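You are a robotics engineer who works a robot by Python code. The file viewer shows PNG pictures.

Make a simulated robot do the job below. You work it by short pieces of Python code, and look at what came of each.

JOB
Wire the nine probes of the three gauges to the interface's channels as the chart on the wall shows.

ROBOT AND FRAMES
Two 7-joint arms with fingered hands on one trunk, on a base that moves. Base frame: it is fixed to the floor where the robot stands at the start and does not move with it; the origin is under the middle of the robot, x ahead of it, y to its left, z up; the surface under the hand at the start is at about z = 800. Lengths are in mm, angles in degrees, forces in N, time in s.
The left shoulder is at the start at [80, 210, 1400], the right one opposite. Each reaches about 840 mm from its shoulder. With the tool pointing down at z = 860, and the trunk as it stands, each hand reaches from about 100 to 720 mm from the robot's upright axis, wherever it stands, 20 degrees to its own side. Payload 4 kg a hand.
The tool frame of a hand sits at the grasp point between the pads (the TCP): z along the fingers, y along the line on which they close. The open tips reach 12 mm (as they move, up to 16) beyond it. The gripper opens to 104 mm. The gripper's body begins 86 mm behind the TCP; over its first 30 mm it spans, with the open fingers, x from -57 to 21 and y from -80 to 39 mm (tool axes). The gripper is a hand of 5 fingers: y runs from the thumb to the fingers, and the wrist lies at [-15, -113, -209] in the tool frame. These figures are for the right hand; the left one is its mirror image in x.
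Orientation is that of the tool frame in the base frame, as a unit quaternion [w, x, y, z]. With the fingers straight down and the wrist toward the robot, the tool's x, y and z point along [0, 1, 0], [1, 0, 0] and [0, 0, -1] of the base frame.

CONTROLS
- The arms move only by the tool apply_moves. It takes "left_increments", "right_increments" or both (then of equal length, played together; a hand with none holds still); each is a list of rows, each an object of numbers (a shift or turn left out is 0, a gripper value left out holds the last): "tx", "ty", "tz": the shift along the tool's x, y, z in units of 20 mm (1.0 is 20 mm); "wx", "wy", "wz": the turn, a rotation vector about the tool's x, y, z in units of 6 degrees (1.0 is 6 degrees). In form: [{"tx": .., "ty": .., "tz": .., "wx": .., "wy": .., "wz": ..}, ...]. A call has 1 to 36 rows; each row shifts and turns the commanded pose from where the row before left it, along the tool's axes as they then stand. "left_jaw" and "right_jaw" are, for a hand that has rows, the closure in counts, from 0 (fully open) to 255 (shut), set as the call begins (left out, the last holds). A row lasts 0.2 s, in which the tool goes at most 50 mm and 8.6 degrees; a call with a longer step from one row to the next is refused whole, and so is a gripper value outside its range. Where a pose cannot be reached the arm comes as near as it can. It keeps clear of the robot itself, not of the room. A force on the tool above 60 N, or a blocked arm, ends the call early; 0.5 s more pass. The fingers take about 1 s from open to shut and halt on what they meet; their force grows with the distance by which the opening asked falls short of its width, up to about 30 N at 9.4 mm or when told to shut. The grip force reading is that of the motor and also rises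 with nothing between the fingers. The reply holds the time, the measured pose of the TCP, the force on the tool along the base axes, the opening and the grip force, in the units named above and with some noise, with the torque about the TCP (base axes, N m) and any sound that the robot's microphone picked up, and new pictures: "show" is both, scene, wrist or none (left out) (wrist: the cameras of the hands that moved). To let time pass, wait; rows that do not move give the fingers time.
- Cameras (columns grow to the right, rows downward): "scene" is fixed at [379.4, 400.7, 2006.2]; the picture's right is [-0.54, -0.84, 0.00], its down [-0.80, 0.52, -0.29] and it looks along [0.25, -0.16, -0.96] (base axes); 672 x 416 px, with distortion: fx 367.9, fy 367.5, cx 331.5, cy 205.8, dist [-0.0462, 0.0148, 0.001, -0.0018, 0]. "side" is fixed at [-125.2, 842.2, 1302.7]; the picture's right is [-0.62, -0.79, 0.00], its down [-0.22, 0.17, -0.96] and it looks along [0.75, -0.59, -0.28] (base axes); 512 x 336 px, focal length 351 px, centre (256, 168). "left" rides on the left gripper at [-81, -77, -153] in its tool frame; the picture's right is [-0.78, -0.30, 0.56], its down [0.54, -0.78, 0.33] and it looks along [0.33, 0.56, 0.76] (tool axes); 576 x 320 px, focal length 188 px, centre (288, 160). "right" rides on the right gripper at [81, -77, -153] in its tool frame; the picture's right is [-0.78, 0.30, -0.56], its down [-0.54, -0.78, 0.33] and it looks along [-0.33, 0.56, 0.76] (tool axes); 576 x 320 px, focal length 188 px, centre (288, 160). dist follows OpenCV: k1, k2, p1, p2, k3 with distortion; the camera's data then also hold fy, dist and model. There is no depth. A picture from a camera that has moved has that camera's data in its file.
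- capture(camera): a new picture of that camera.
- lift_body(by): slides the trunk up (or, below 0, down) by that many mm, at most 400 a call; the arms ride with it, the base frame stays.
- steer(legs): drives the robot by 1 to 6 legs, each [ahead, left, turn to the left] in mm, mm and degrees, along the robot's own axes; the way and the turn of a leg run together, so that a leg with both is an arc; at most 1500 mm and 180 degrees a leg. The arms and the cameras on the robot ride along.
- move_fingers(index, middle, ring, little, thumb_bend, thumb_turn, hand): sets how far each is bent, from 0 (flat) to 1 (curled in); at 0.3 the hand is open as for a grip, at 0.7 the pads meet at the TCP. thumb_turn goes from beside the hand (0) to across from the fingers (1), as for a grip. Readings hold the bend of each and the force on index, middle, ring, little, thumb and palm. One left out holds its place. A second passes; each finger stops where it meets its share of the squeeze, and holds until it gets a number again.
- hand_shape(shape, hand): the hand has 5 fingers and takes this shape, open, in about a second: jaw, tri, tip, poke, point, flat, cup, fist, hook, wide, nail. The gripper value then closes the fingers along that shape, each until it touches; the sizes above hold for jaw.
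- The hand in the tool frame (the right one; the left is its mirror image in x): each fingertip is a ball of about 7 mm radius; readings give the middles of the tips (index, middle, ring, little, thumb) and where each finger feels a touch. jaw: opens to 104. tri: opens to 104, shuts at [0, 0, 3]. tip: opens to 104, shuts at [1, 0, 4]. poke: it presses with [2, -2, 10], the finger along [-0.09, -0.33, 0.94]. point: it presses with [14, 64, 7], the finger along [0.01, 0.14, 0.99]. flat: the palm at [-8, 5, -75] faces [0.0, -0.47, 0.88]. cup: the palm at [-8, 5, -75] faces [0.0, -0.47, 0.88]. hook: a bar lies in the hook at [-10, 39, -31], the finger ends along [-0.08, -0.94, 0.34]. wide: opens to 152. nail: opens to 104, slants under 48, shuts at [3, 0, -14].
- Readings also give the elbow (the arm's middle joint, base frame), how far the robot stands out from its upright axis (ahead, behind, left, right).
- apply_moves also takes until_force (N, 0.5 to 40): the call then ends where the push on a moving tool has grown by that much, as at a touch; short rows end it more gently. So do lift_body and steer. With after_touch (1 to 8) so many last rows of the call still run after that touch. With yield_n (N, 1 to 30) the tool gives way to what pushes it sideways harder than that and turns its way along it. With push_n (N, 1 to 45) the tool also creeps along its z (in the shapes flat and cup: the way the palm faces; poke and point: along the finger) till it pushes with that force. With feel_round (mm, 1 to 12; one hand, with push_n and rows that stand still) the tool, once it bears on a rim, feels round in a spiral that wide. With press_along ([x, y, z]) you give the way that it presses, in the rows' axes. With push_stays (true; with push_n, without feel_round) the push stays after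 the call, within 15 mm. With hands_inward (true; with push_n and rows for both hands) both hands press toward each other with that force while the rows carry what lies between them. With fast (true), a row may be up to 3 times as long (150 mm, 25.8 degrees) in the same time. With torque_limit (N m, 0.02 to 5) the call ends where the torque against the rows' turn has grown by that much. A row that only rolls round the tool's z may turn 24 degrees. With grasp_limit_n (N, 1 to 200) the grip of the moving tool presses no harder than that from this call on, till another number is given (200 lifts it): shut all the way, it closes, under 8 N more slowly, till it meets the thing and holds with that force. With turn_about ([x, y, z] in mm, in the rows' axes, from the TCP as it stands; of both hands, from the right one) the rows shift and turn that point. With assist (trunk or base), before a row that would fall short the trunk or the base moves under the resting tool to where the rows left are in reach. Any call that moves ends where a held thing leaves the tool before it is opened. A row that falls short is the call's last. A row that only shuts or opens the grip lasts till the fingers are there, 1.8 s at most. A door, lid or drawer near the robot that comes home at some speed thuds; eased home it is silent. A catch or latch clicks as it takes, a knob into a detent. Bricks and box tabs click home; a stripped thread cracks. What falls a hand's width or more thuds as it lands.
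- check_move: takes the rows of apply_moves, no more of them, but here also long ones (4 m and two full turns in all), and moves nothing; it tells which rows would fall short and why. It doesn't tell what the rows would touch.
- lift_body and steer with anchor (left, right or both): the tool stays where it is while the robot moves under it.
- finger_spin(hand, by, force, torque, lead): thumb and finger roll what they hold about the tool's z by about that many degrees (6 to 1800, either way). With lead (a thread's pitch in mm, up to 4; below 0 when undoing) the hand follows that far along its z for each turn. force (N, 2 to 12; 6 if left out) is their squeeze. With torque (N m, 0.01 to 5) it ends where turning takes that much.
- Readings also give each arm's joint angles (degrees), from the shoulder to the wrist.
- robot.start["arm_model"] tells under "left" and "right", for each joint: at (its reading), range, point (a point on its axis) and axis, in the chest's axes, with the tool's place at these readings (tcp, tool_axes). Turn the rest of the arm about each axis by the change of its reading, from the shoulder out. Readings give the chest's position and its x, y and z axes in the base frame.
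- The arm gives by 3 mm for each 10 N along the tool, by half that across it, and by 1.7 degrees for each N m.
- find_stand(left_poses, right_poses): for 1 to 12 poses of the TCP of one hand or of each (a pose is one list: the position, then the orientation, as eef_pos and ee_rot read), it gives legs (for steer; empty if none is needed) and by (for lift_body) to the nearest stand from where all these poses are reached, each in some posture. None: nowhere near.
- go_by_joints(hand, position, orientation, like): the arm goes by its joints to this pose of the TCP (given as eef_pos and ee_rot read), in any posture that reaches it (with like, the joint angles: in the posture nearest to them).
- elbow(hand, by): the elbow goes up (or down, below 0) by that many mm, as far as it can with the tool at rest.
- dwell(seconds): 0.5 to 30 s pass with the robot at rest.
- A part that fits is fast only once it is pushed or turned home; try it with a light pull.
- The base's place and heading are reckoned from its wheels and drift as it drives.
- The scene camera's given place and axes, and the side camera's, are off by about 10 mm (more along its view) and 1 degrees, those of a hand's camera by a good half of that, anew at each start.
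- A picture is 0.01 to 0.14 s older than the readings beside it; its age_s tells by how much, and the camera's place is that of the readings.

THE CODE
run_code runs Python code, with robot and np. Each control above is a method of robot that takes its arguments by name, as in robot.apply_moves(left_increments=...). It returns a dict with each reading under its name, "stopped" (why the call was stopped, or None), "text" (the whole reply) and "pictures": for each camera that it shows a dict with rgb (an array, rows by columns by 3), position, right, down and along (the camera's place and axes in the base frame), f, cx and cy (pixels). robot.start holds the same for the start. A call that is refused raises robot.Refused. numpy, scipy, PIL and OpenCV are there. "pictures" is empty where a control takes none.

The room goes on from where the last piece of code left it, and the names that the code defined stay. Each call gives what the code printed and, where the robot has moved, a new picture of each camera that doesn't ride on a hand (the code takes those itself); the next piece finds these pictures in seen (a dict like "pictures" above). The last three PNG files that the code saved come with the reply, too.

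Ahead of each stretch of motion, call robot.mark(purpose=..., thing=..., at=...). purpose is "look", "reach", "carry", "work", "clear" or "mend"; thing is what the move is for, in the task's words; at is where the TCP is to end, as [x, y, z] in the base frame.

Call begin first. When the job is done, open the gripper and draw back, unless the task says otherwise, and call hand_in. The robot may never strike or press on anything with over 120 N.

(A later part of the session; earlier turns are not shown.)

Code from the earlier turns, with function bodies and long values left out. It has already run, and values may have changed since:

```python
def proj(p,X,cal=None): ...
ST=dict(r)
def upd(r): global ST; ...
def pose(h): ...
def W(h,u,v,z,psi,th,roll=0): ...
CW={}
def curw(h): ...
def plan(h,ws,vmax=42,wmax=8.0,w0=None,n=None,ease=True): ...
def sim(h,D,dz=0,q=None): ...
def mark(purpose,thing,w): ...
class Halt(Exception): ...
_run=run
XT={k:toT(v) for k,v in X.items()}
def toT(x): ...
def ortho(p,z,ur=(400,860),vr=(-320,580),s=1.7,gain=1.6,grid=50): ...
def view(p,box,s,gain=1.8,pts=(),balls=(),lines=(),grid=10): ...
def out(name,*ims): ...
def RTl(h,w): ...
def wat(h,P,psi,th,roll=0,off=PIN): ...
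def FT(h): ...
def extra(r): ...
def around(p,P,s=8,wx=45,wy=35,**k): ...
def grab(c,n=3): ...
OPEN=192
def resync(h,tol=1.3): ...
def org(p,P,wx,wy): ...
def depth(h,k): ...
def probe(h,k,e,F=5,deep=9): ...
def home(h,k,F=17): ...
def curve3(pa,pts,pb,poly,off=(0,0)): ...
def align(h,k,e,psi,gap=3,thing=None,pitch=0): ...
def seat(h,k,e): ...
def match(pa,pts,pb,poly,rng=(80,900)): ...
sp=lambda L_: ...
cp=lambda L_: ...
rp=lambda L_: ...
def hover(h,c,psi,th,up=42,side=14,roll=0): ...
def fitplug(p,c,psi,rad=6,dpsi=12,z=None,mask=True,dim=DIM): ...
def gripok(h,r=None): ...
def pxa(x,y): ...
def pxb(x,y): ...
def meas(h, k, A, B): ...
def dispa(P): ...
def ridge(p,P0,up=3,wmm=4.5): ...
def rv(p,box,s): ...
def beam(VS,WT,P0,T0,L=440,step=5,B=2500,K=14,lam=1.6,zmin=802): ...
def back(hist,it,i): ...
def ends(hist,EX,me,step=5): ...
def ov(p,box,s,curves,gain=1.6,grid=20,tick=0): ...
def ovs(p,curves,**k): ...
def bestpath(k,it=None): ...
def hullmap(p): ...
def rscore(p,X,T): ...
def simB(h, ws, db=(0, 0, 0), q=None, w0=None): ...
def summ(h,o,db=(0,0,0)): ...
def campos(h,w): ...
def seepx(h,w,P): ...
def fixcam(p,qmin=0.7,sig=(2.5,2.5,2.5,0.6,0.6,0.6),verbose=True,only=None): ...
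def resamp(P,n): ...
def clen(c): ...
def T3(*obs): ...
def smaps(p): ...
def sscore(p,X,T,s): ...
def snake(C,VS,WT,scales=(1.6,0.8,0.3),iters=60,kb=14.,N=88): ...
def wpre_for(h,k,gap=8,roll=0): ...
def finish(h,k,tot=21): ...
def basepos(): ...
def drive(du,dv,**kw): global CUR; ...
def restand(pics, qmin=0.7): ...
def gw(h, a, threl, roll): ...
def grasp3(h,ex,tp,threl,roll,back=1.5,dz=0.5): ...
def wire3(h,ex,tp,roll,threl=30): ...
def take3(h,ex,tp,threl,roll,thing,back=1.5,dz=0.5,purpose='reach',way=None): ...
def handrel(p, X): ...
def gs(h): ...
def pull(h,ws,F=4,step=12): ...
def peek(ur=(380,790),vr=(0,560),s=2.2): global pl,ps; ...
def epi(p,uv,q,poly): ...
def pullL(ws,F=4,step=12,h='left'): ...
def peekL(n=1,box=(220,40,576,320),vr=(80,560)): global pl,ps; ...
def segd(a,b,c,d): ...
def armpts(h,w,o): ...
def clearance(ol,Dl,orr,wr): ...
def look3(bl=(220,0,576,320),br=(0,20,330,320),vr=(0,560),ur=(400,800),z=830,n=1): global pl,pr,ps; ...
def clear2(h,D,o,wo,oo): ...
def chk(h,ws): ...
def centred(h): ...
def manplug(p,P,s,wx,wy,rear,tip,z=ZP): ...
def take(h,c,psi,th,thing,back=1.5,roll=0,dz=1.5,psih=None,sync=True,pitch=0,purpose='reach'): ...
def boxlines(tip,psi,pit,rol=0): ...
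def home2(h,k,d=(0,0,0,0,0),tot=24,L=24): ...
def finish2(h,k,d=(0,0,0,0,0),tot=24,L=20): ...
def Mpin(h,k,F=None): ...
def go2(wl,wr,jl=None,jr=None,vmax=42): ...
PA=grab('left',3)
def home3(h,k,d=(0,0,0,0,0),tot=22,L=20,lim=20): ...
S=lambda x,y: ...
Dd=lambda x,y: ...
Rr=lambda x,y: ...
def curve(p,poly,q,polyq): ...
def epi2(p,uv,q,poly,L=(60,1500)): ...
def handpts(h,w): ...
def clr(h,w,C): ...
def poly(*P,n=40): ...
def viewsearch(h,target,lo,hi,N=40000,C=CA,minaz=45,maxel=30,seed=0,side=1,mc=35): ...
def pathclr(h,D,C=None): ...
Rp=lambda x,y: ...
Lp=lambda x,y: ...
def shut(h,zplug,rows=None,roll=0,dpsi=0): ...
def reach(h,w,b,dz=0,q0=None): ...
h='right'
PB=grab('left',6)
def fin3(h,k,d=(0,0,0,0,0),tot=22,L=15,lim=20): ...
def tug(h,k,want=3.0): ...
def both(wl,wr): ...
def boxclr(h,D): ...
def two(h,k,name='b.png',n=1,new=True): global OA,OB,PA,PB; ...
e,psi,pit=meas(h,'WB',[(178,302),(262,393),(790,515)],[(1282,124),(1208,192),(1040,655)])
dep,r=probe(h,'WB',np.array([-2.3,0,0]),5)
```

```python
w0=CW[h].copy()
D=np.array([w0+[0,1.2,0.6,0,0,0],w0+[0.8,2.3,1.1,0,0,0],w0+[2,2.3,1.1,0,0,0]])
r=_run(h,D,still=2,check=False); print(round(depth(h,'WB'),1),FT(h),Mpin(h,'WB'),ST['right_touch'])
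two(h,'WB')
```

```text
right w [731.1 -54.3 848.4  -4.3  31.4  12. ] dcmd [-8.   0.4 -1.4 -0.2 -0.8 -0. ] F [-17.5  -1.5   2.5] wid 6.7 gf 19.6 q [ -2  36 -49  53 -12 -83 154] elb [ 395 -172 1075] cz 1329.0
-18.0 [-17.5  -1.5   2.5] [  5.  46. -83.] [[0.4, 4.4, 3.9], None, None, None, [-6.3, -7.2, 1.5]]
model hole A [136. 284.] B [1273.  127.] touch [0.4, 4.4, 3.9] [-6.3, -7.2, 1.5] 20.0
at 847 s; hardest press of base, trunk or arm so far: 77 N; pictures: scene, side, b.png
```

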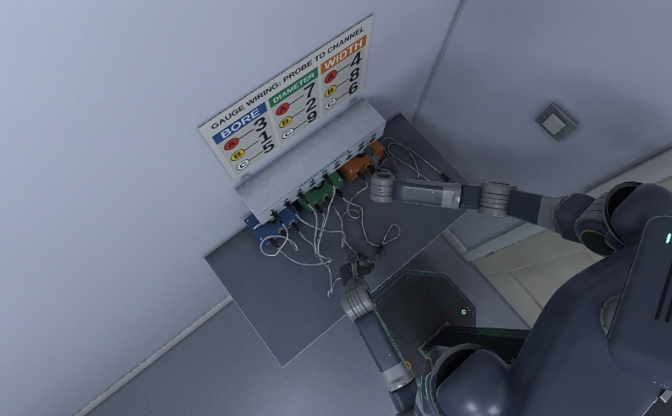

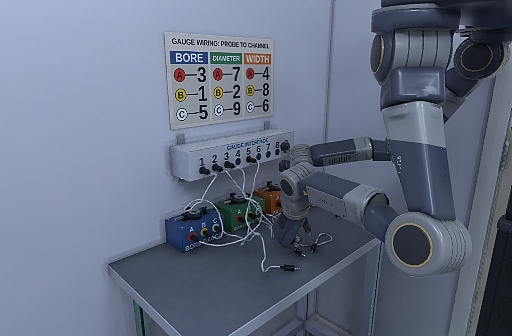

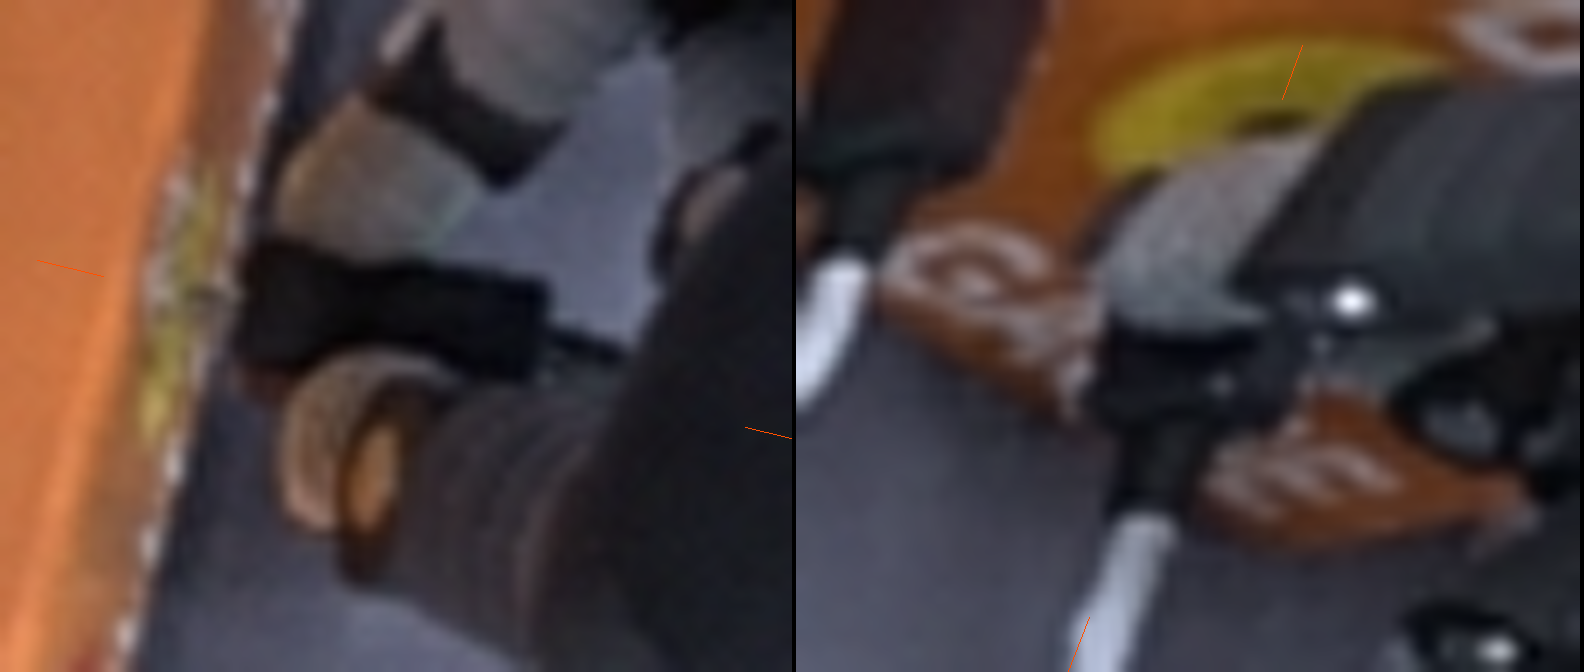

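```python
wq=W(h,721.2,-55.6,849.3,-4.1,31.8,11.9); mid=wq[:3]+RTl(h,wq)@np.array([0.6,-1.1,3.5]); print(mid,XT['WB'])
mark('work',"press the plug home in WIDTH B",curw(h))
w0=CW[h].copy(); r=_run(h,np.array([w0+[-7,-0.8,-0.5,0,0,0],w0+[-12.5,-1.3,-0.8,0,0,0]]),check=False)
r=upd(robot.apply_moves(right_increments=[dict(tx=0.)]*2,right_jaw=203,grasp_limit_n=200)); print(ST['right_width'],FT(h))
wb=wat(h,np.array([702.5,mid[1],mid[2]-2.3]),-2,33,12,off=np.array([1,0,3.5])); print(wb)
w0=CW[h].copy(); r=_run(h,np.array([w0+(wb-w0)*s for s in (0.5,1)]),check=False)
two(h,'WB')
```

```text
[723.7 -54.1 846.9] [747.5 -52.4 842.4]
right w [726.1 -56.7 847.6  -3.7  32.   12.2] dcmd [-0.4 -0.7 -1.4  0.4 -0.2  0.2] F [1.  0.7 1.5] wid 8.8 gf 9.1 q [ -1  34 -49  56 -13 -83 155] elb [ 389 -174 1070] cz 1328.2
22.5 [ 0.3 -0.7 -1.1]
[699.7 -54.5 847.   -2.   33.   12. ]
right w [699.5 -54.9 846.5  -1.9  32.4  12.1] dcmd [-0.2 -0.3 -0.5  0.1 -0.6  0.1] F [-0.2 -0.3  0.3] wid 22.5 gf 0.1 q [  2  28 -51  63 -17 -84 153] elb [ 361 -184 1061] cz 1328.2
model hole A [149. 276.] B [1283.  125.] touch [1.1, 4.3, 4.0] [-1.3, -9.3, 3.6] 0.0
at 851 s; hardest press of base, trunk or arm so far: 77 N; pictures: scene, side, b.png
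```

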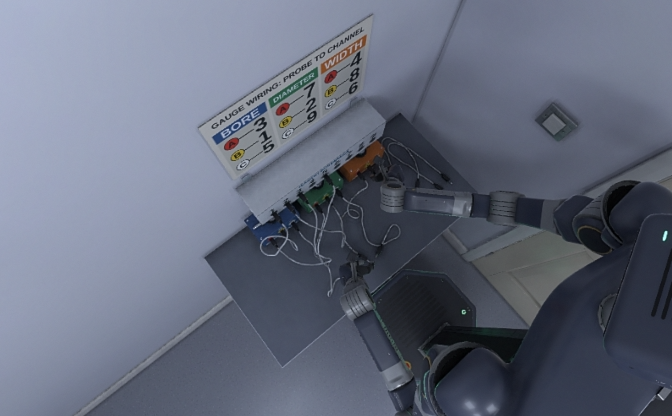

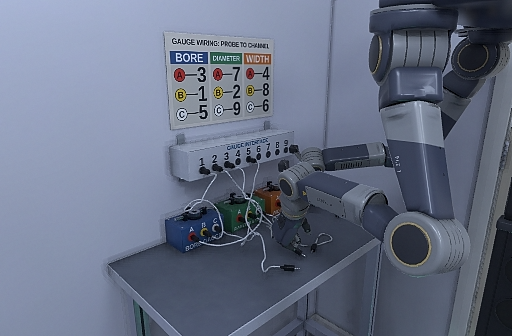

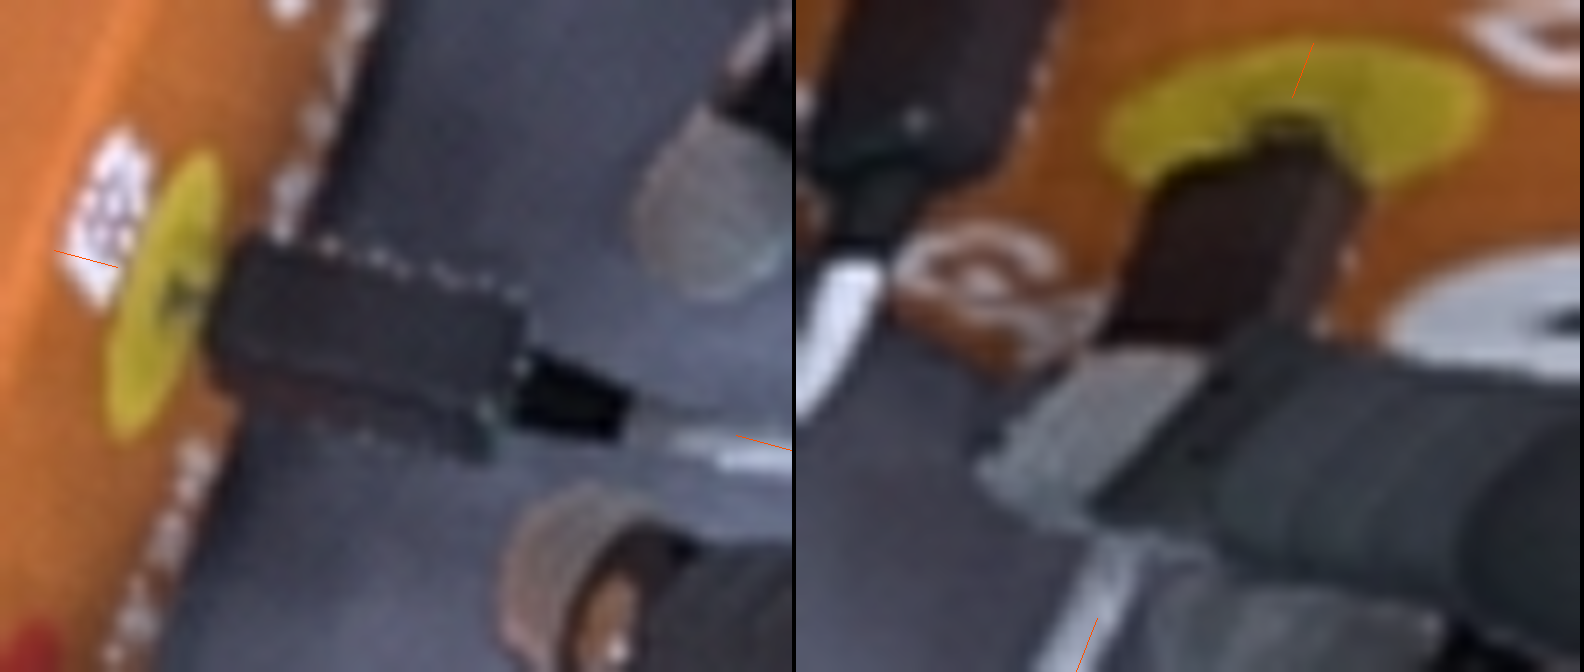

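```python
r=upd(robot.apply_moves(right_increments=[dict(tx=0.)]*3,right_jaw=255,grasp_limit_n=12)); extra(r); print(ST['right_width'],ST['right_finger forces'],r.get('right_touch'),FT(h))
p0=grab(h,1)
w0=CW[h].copy(); D=np.array([w0+[x,0,0,0,0,0] for x in np.arange(2,26,2.)])
r=_run(h,D,until_force=19,check=False); print('snap' in r['text'],round(depth(h,'WB'),1),FT(h),r.get('right_touch'),Mpin(h,'WB'))
two(h,'WB')
```

```text
0.0 [0.0, 0.0, 0.1, 0.0, 0.0, 0.1] None [ 0.3 -0.2  0.5]
   > stopped in row 10 (right hand): the force on the tool changed by as much as was asked; the commanded pose now lies on the row's line, as far along as the tool got
right w [705.5 -53.  846.   -2.1  31.8  12.2] dcmd [0. 0. 0. 0. 0. 0.] F [-6.4  2.1  4.7] wid 0.0 gf 11.9 q [  2  30 -52  61 -15 -84 154] elb [ 367 -185 1064] cz 1328.9
False -41.7 [-6.4  2.1  4.7] None [  27.  260. -109.]
model hole A [143. 270.] B [1282.  120.] touch [1.1, 4.3, 4.0] [-1.3, -9.3, 3.6] 0.0
at 859 s; hardest press of base, trunk or arm so far: 77 N; pictures: scene, side, b.png
```

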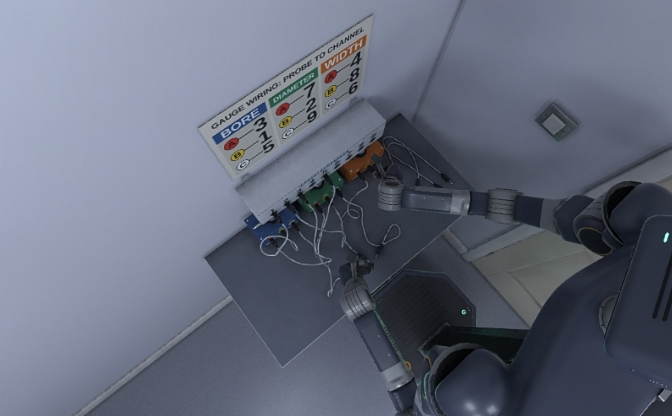

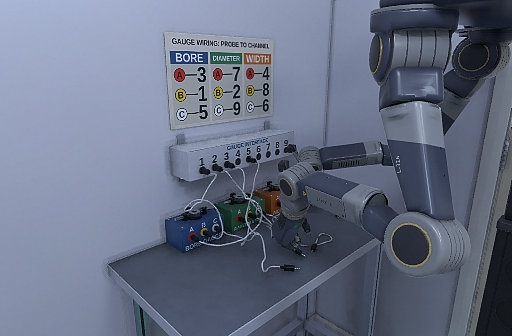

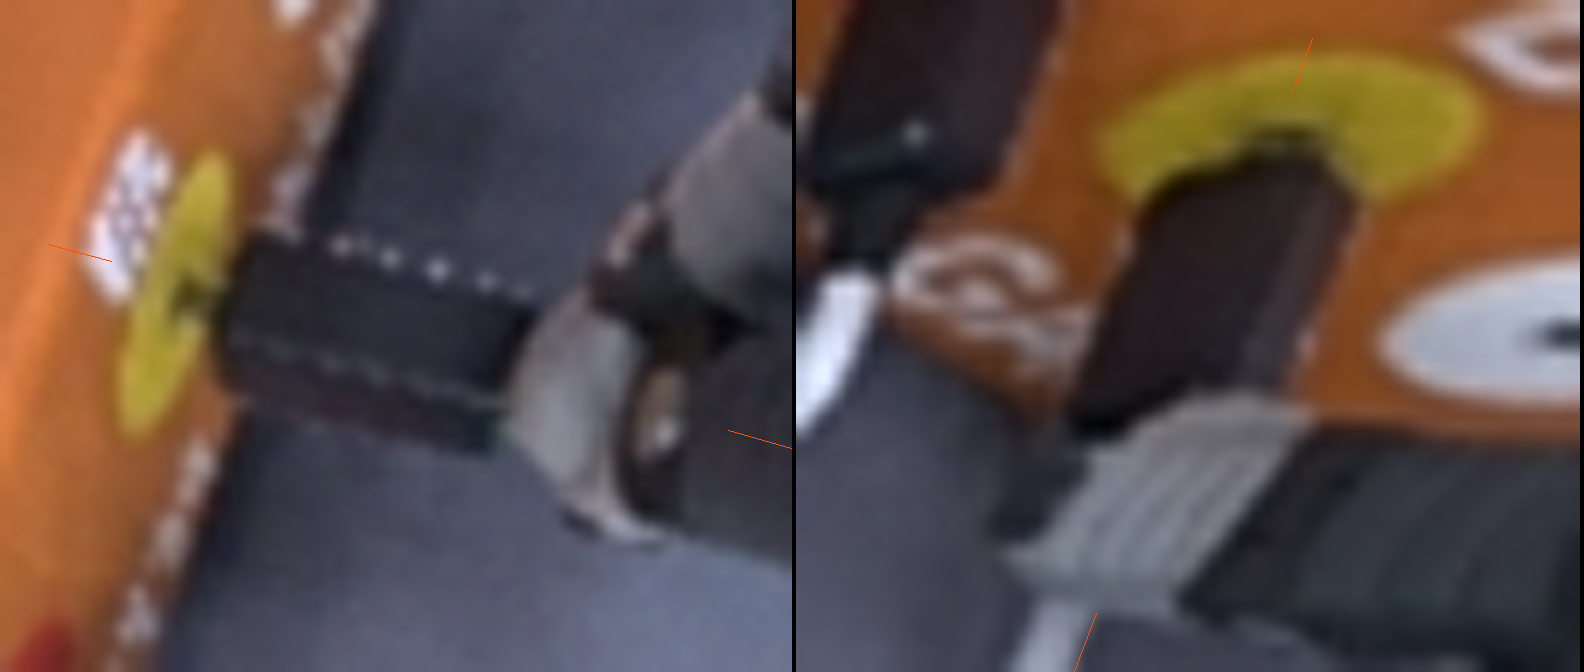

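```python
t,R=pose(h); ft=[toT(t+R@np.array(f)) for f in ST['right_fingertips']]; print(np.round(ft[0],1),np.round(ft[4],1),np.round(ft[0]-XT['WB'],1),np.round(ft[4]-XT['WB'],1))
PA2=dict(PA); PB2=dict(PB); fixcam(PB2,only=['WC','WA','DC']); 
ln=boxlines(XT['WB']+[9.5,0,0],0,0)
out('a.png',view(PA,(int(OA[0]),int(OA[1]),int(OA[0])+66,int(OA[1])+56),12,gain=2.4,balls=[(ft[0],7),(ft[4],7)],lines=ln,grid=0),view(PB,(int(OB[0]),int(OB[1]),int(OB[0])+56,int(OB[1])+48),14,gain=2,balls=[(ft[0],7),(ft[4],7)],lines=ln,grid=0))
```

```text
[708.9 -51.9 845.7] [702.7 -50.3 841.8] [-38.5   0.5   3.2] [-44.8   2.   -0.6]
left 2 nz [-0.3 -0.5 -0.2  0.1 -0.  -0.1] rms 0.01
at 859 s; hardest press of base, trunk or arm so far: 77 N; pictures: a.png
```

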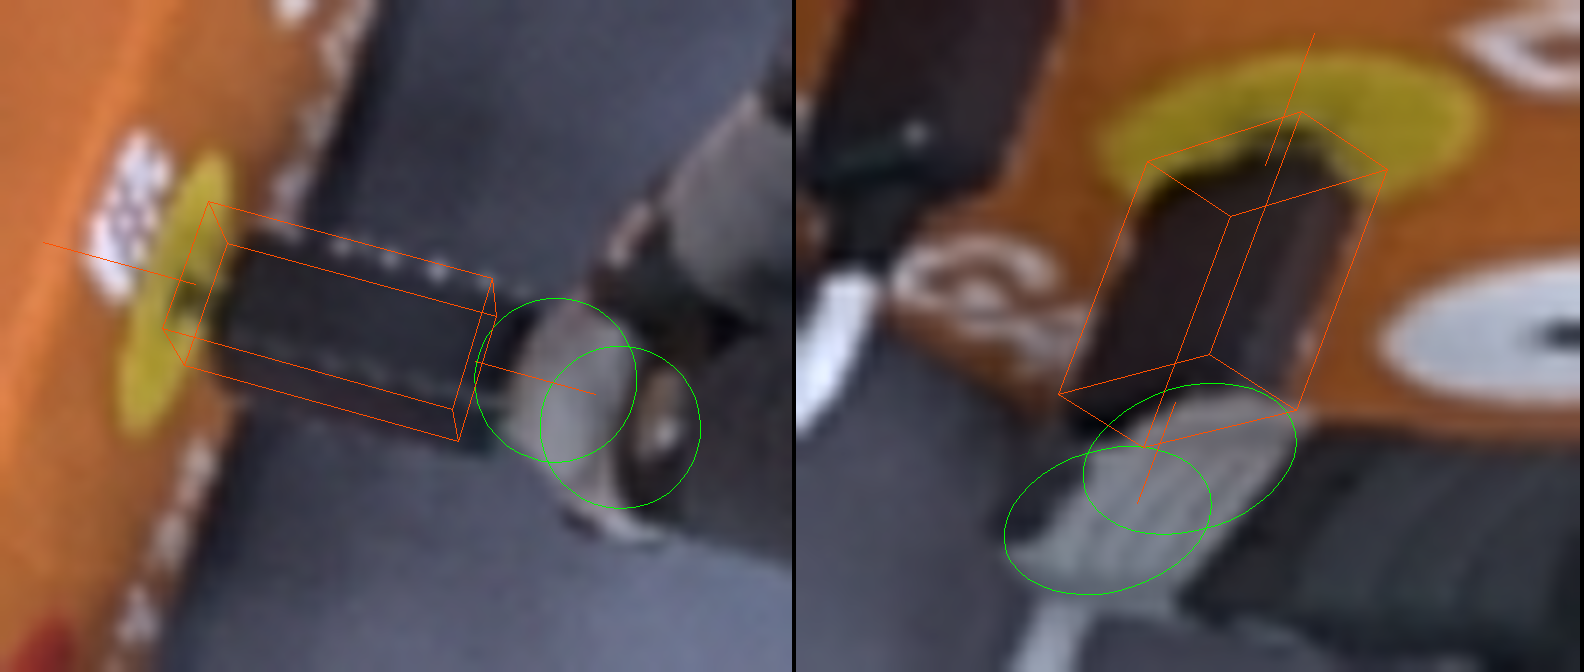

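```python
w0=CW[h].copy(); r=_run(h,np.array([w0+[-3,-0.4,-1.5,0,0,0],w0+[-3.5,-0.8,-3.6,0,0,0]]),check=False)
w0=CW[h].copy(); D=np.array([w0+[x,0,0,0,0,0] for x in np.arange(2,26,2.)])
r=_run(h,D,until_force=20,check=False); print('snap' in r['text'],round(depth(h,'WB'),1),FT(h),r.get('right_touch'),Mpin(h,'WB'))
two(h,'WB')
```

```text
right w [705.  -53.3 845.7  -1.8  32.8  12.3] dcmd [3.1 0.4 3.3 0.3 1.  0.2] F [-3.8  2.7  8.8] wid 0.0 gf 11.6 q [  2  29 -52  62 -16 -83 154] elb [ 367 -183 1061] cz 1329.0
   > stopped in row 8 (right hand): the force on the tool changed by as much as was asked; the commanded pose now lies on the row's line, as far along as the tool got
right w [704.2 -53.2 845.7  -1.8  31.8  12.2] dcmd [0. 0. 0. 0. 0. 0.] F [-5.1  1.5  7. ] wid 0.0 gf 12.0 q [  2  30 -51  61 -15 -84 153] elb [ 369 -183 1062] cz 1329.0
False -42.9 [-5.1  1.5  7. ] None [-42. 408. -87.]
model hole A [149. 273.] B [1281.  120.] touch [1.1, 4.3, 4.0] [-1.3, -9.3, 3.6] 0.0
at 868 s; hardest press of base, trunk or arm so far: 77 N; pictures: scene, side, b.png
```

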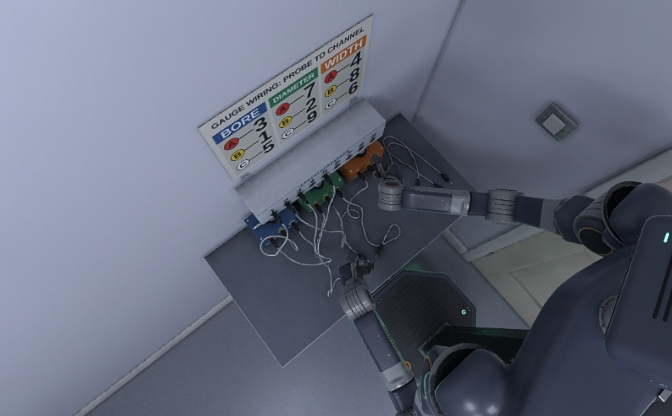

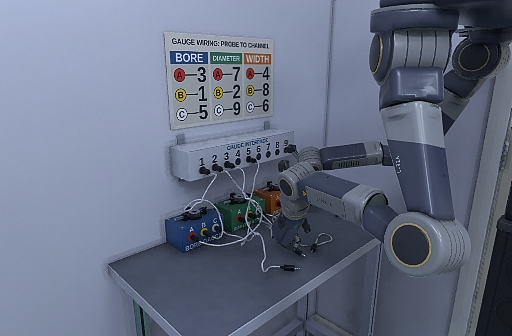

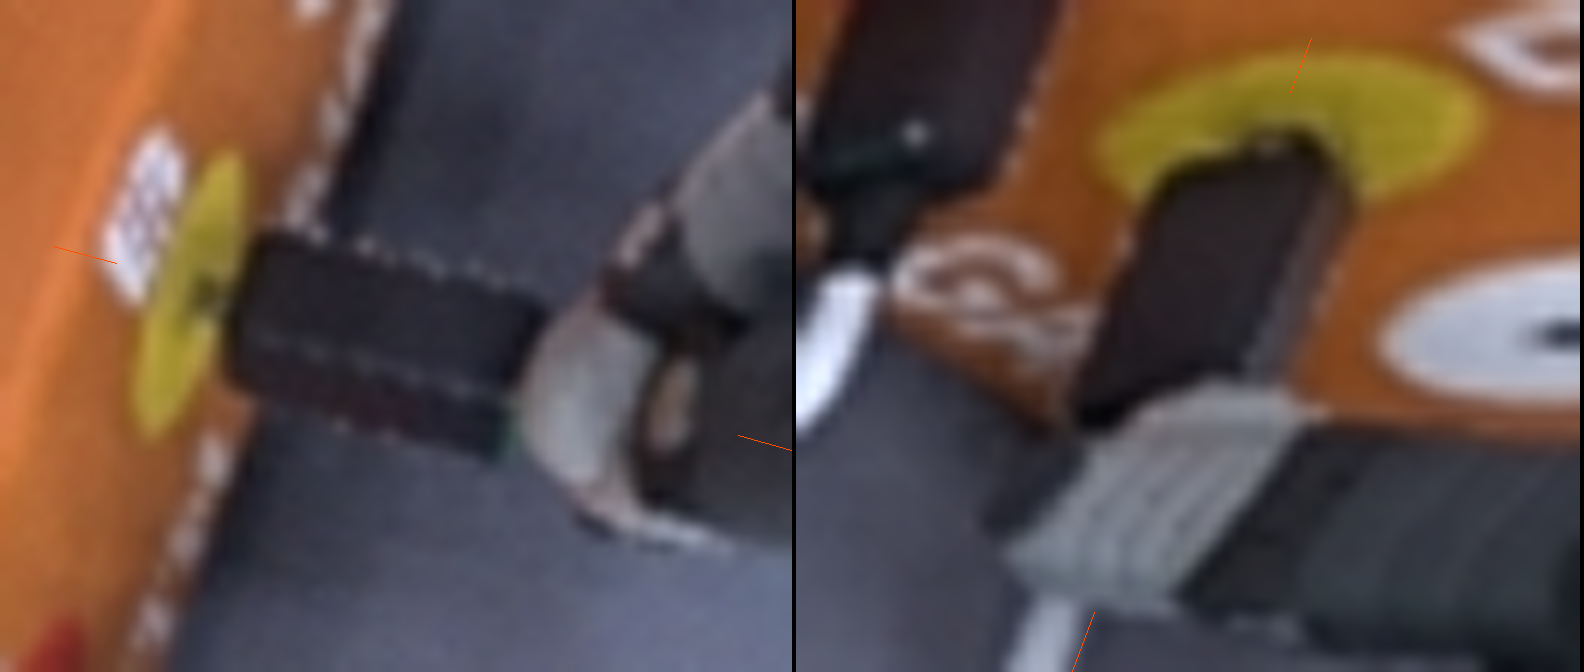

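```python
w0=CW[h].copy(); r=_run(h,np.array([w0+[-5,0,0.5,0,0,0],w0+[-9,0,1,0,0,0]]),check=False)
t,R=pose(h); ft=[toT(t+R@np.array(f)) for f in ST['right_fingertips']]; print(np.round(ft[0]-XT['WB'],1),np.round(ft[4]-XT['WB'],1),ST['right_fingertips'])
two(h,'WB'); ln=boxlines(XT['WB']+[9.5,0,0],0,0)
out('a.png',view(PA,(int(OA[0]),int(OA[1]),int(OA[0])+66,int(OA[1])+56),12,gain=2.4,balls=[(ft[0],7),(ft[4],7)],lines=ln,grid=0),view(PB,(int(OB[0]),int(OB[1]),int(OB[0])+56,int(OB[1])+48),14,gain=2,balls=[(ft[0],7),(ft[4],7)],lines=ln,grid=0))
```

```text
right w [701.8 -53.6 844.9  -1.4  33.   12.3] dcmd [ 6.6 -0.4 -1.8  0.4  1.1  0.1] F [4.9 2.1 3.1] wid 0.0 gf 11.7 q [  3  28 -52  63 -17 -83 154] elb [ 361 -184 1059] cz 1329.2
[-42.2   0.6   3.5] [-48.4   1.4  -1.7] [[3.2, -2.1, 1.4], [-9.0, -1.3, -58.0], [-25.1, -3.6, -65.6], [-36.7, -4.3, -70.0], [-4.9, -1.6, 2.4]]
model hole A [143. 267.] B [1273.  126.] touch [1.1, 4.3, 4.0] [-1.3, -9.3, 3.6] 0.1
at 874 s; hardest press of base, trunk or arm so far: 77 N; pictures: scene, side, b.png, a.png
```

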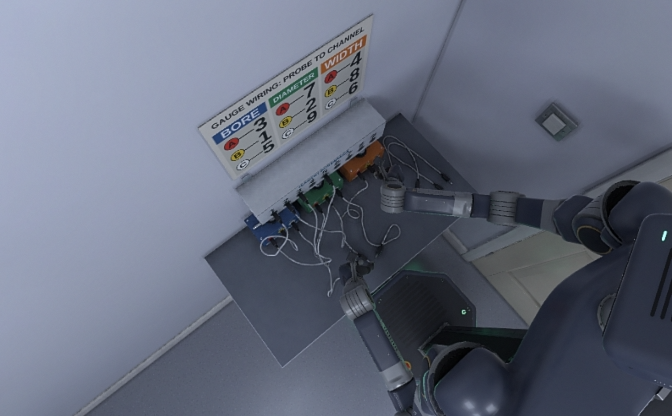

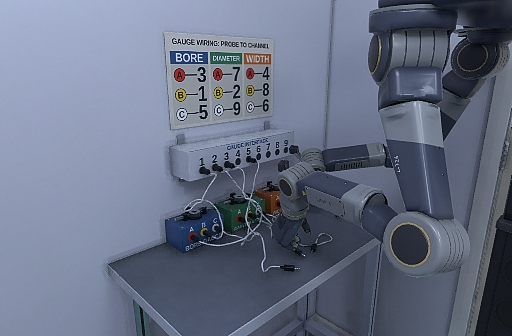

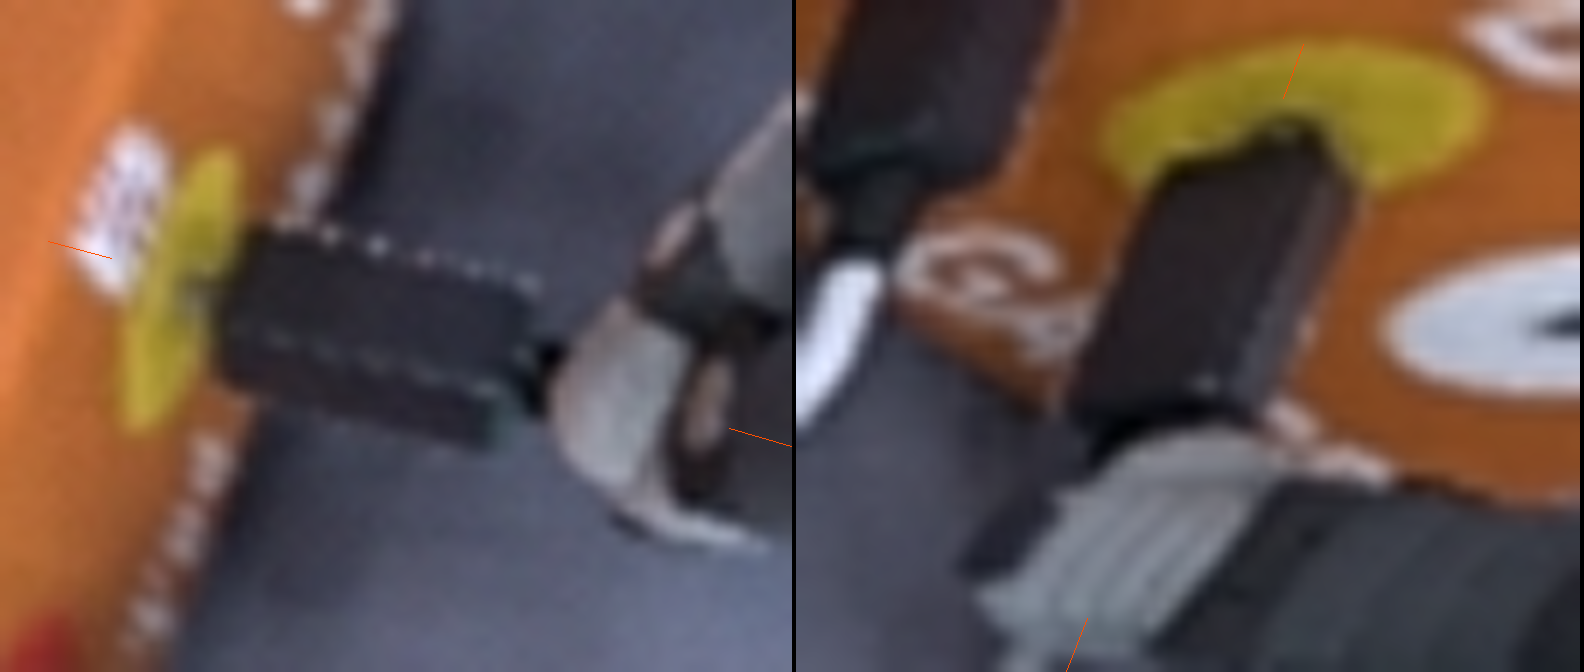

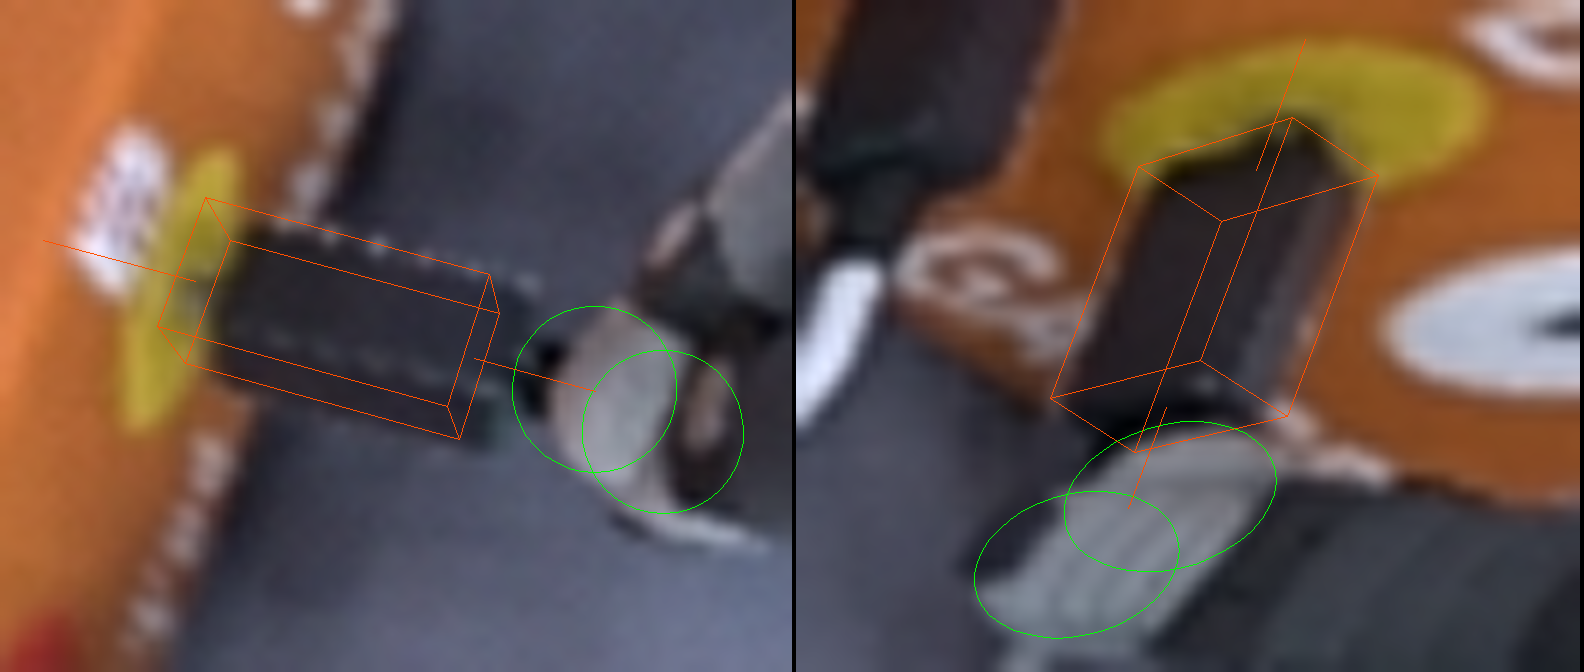

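```python
def step(h,k,du,dv=0,dz=0,n=2):
    w0=CW[h].copy(); d=np.array([du,dv,dz,0,0,0.]); r=_run(h,np.array([w0+d*(i+1)/n for i in range(n)]),still=2,check=False)
    print('  step',round(depth(h,k),1),'F',FT(h),'M',Mpin(h,k),'snap' if 'snap' in r['text'] else ''); return 'snap' in r['text']
print(Mpin(h,'WB'))
s=step(h,'WB',9,1.0+0.15*7,1.2+0.34*7,3)
```

```text
[  4.  95. -68.]
right w [705.7 -52.4 848.2  -1.8  32.5  12.2] dcmd [ 1.5 -1.2 -2.1 -0.   0.6  0. ] F [-5.5  2.1  1.7] wid 0.0 gf 12.1 q [  2  29 -51  62 -16 -84 153] elb [ 366 -185 1061] cz 1328.1
  step -42.5 F [-5.5  2.1  1.7] M [  16.  123. -135.]
at 877 s; hardest press of base, trunk or arm so far: 77 N; pictures: scene, side
```

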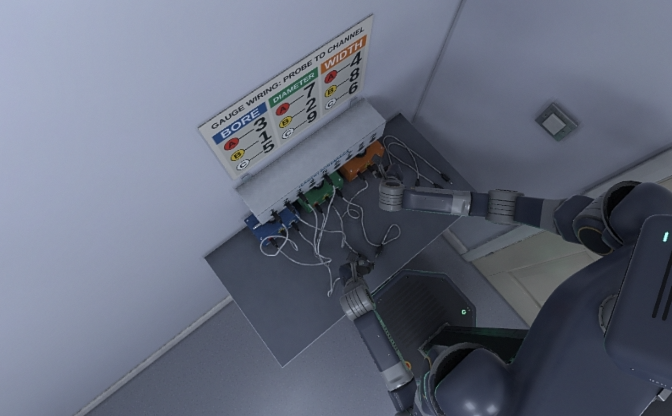

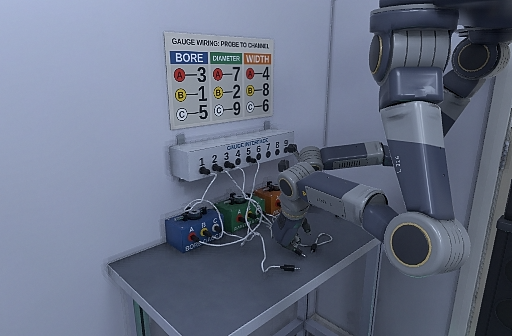

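```python
s=step(h,'WB',4.5,2.5+0.7,2.0+1.5,3)
```

```text
> heard: snap
right w [707.1 -50.8 850.4  -1.9  32.2  12.1] dcmd [-1.6 -2.8 -3.4 -0.1  0.3 -0.1] F [-9.7 -0.1  1.4] wid 0.0 gf 12.1 q [  1  30 -50  61 -15 -84 153] elb [ 372 -182 1064] cz 1329.4
  step -40.7 F [-9.7 -0.1  1.4] M [33. 82. 40.] snap
at 882 s; hardest press of base, trunk or arm so far: 77 N; pictures: scene, side
```

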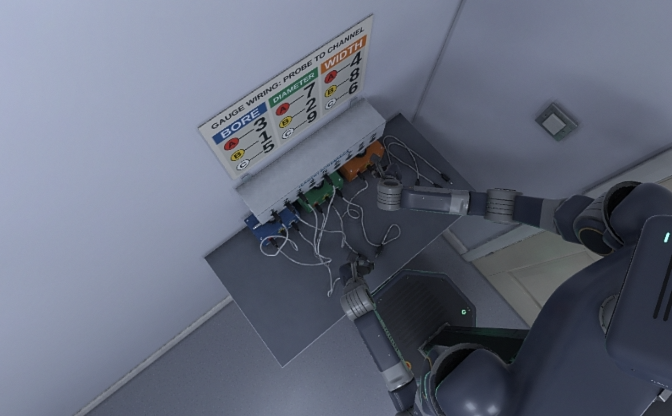

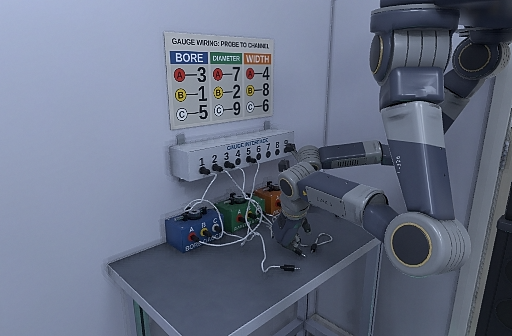

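```python
two(h,'WB')
out('a.png',around(PA,(XT['WB']+XT['WA'])/2+[-15,0,0],10,50,50,gain=2.2,grid=0))
```

```text
model hole A [153. 269.] B [1275.  129.] touch [2.8, 1.2, 6.3] None 16.3
at 887 s; hardest press of base, trunk or arm so far: 77 N; pictures: b.png, a.png
```

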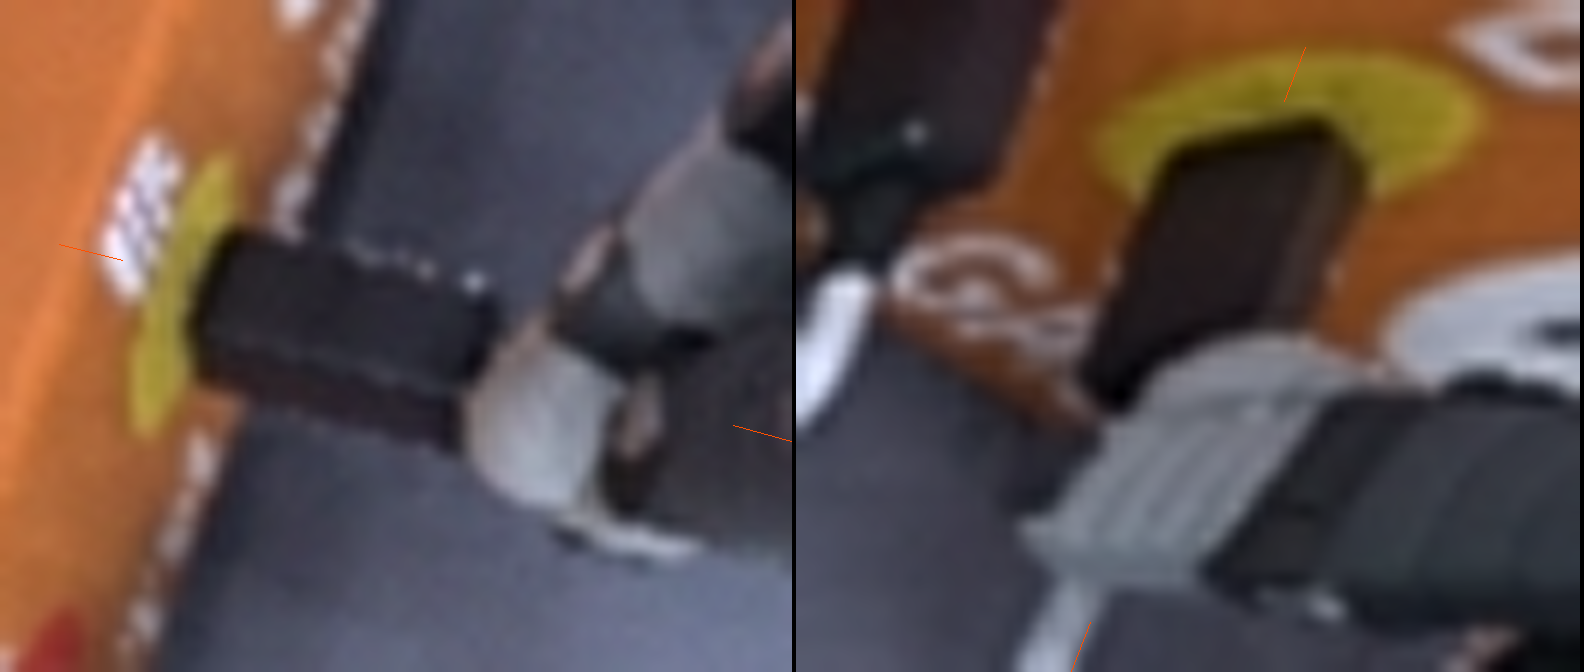

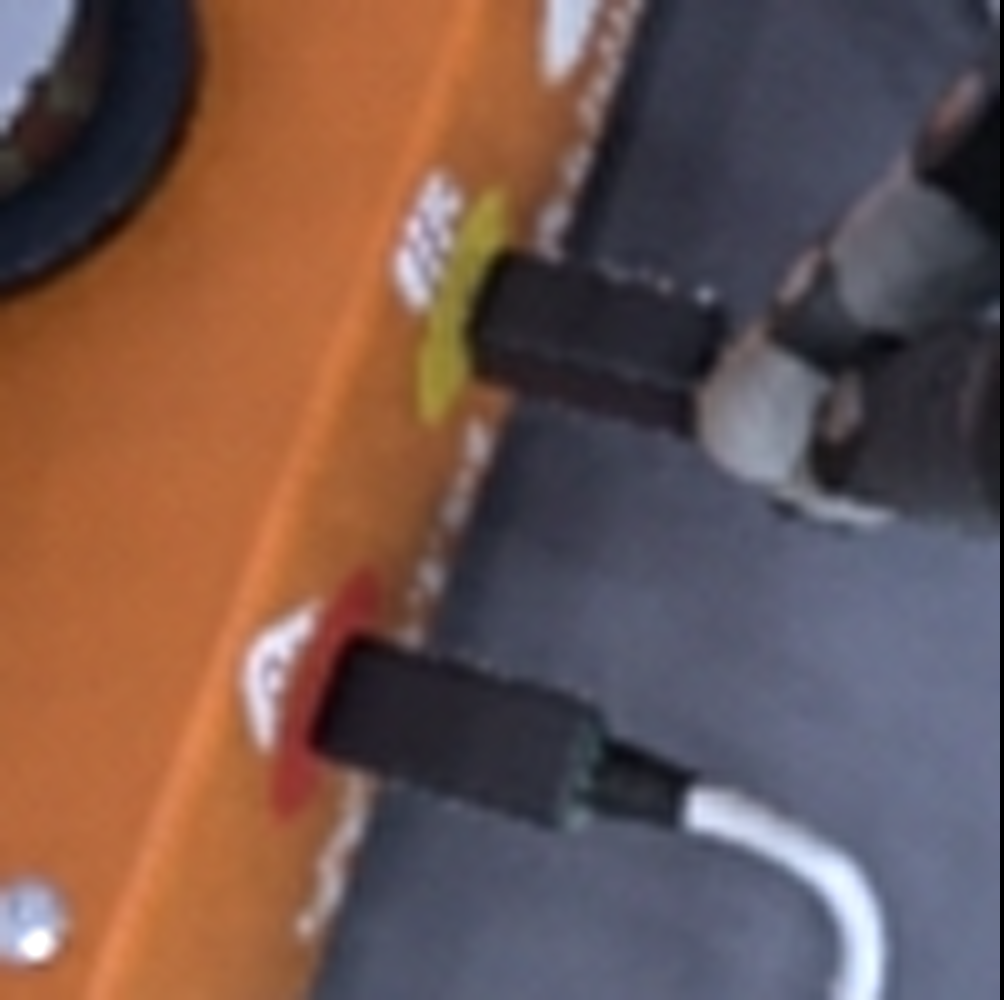

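```python
mark('work','light pull on the plug in WIDTH B',CW[h])
s=step(h,'WB',-10,-2.3,-3.6,2)
if FT(h)[0]>1.5:
    mark('clear','plug in WIDTH B',curw(h)+[-14,0,22,0,0,0])
    r=upd(robot.apply_moves(right_increments=[dict(tx=0.)]*3,right_jaw=OPEN,grasp_limit_n=200)); extra(r); print(ST['right_width'],FT(h),r.get('right_touch'))
two(h,'WB')
```

```text
right w [705.4 -50.8 847.9  -1.5  33.   12.3] dcmd [ 6.7 -0.6 -2.3  0.3  1.1  0. ] F [2.8 1.5 3.4] wid 0.0 gf 12.2 q [  2  29 -51  62 -17 -84 154] elb [ 366 -181 1060] cz 1328.0
  step -42.0 F [2.8 1.5 3.4] M [ 23. 129. -24.] 
25.8 [ 0.1 -0.1 -0.8] None
model hole A [146. 278.] B [1277.  116.] touch [2.8, 1.2, 6.3] None 0.1
at 890 s; hardest press of base, trunk or arm so far: 77 N; pictures: scene, side, b.png
```

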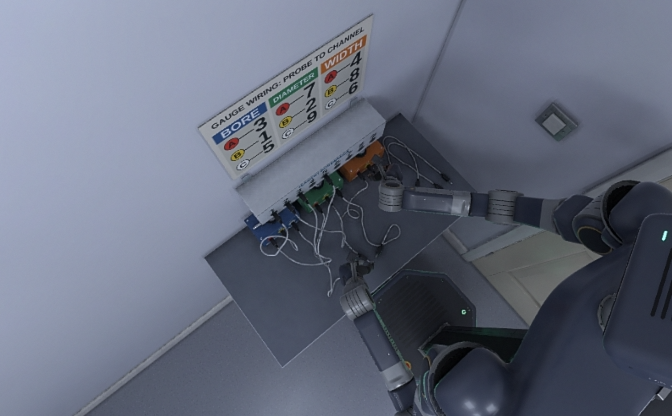

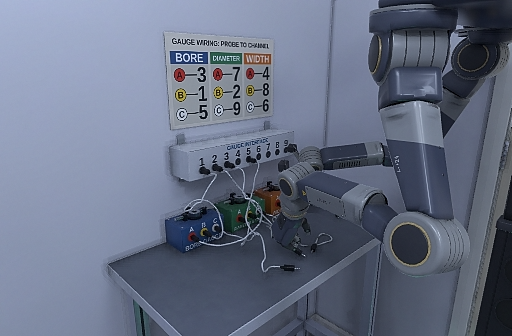

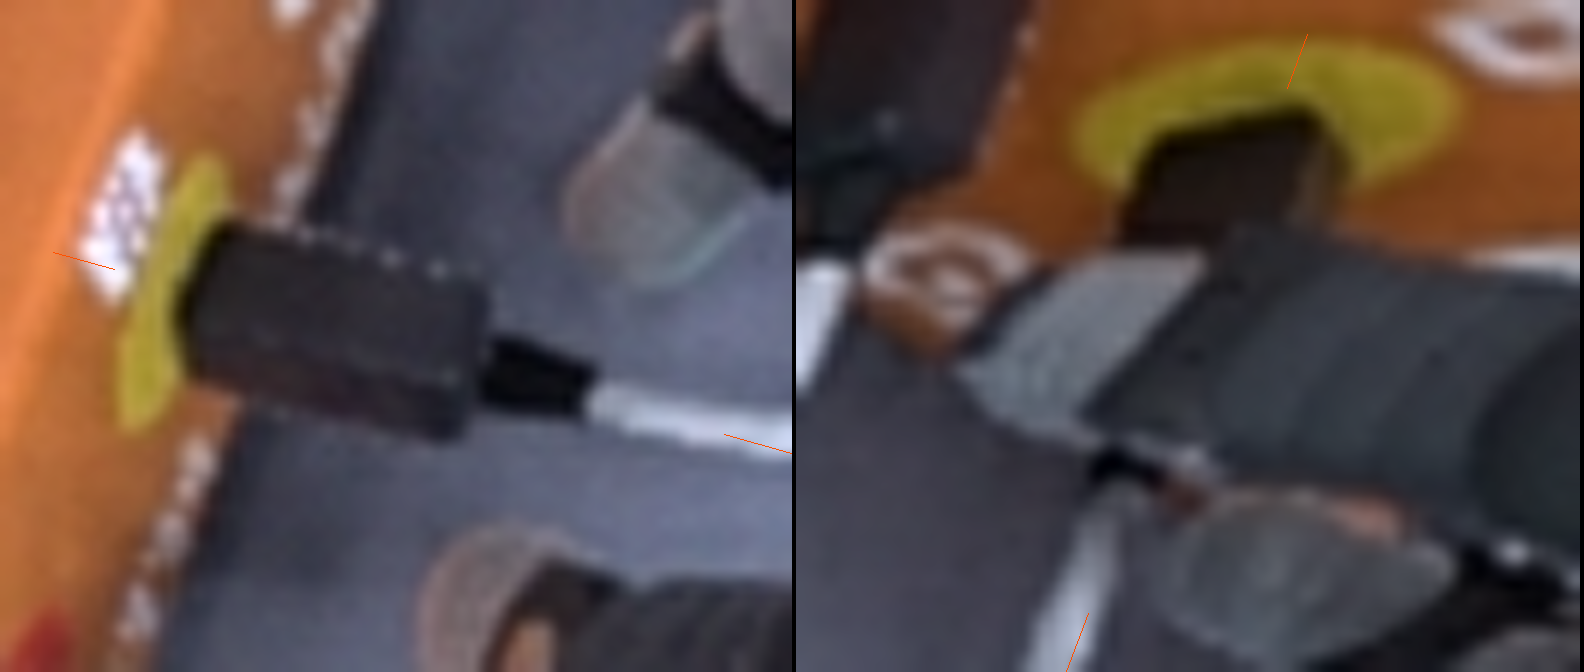

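```python
resync(h,0.5) if False else None
CW[h]=curw(h)
pl=grab('left',3); ps=grab('scene',3); fixcam(pl)
out('a.png',view(pl,(420,60,576,290),4.4,gain=1.7)); out('b.png',ortho(ps,810,ur=(420,850),vr=(-320,200),s=2.2))
for th_,ro,dz in [(35,0,0),(33,0,0),(33,8,0),(33,0,-25),(33,8,-25),(33,0,-50)]:
    print(th_,ro,dz,reach('right',W('right',542,-205,812,191,th_,ro),basepos()[0],dz),summ('right',sim('right',plan('right',[W('right',600,-100,900,90,30,0),W('right',542,-205,812,191,th_,ro)]),dz=dz)))
```

```text
left 1 nz [ 0.1 -0.3 -0.3  0.1  0.1 -0. ] rms 0.0
35 0 0 e0 m6 elb[436, -242, 1123] q[20, 51, -50, 8, 68, -101, -106] err0 m6/6 elb[438, -253, 1129]
33 0 0 e0 m12 elb[421, -249, 1111] q[24, 49, -51, 15, 68, -101, -103] err0 m13/13 elb[424, -264, 1120]
33 8 0 e0 m12 elb[401, -250, 1095] q[28, 45, -55, 28, 64, -99, -93] err0 m16/14 elb[405, -272, 1109]
33 0 -25 e0 m8 elb[406, -263, 1079] q[30, 48, -60, 27, 74, -103, -97] err0 m12/11 elb[411, -287, 1096]
33 8 -25 e0 m8 elb[392, -263, 1069] q[33, 47, -63, 36, 70, -101, -88] err0 m14/12 elb[399, -293, 1090]
33 0 -50 e0 m4 elb[397, -278, 1055] q[35, 50, -68, 35, 82, -105, -92] err0 m10/10 elb[404, -308, 1079]
at 890 s; hardest press of base, trunk or arm so far: 77 N; pictures: a.png, b.png
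```

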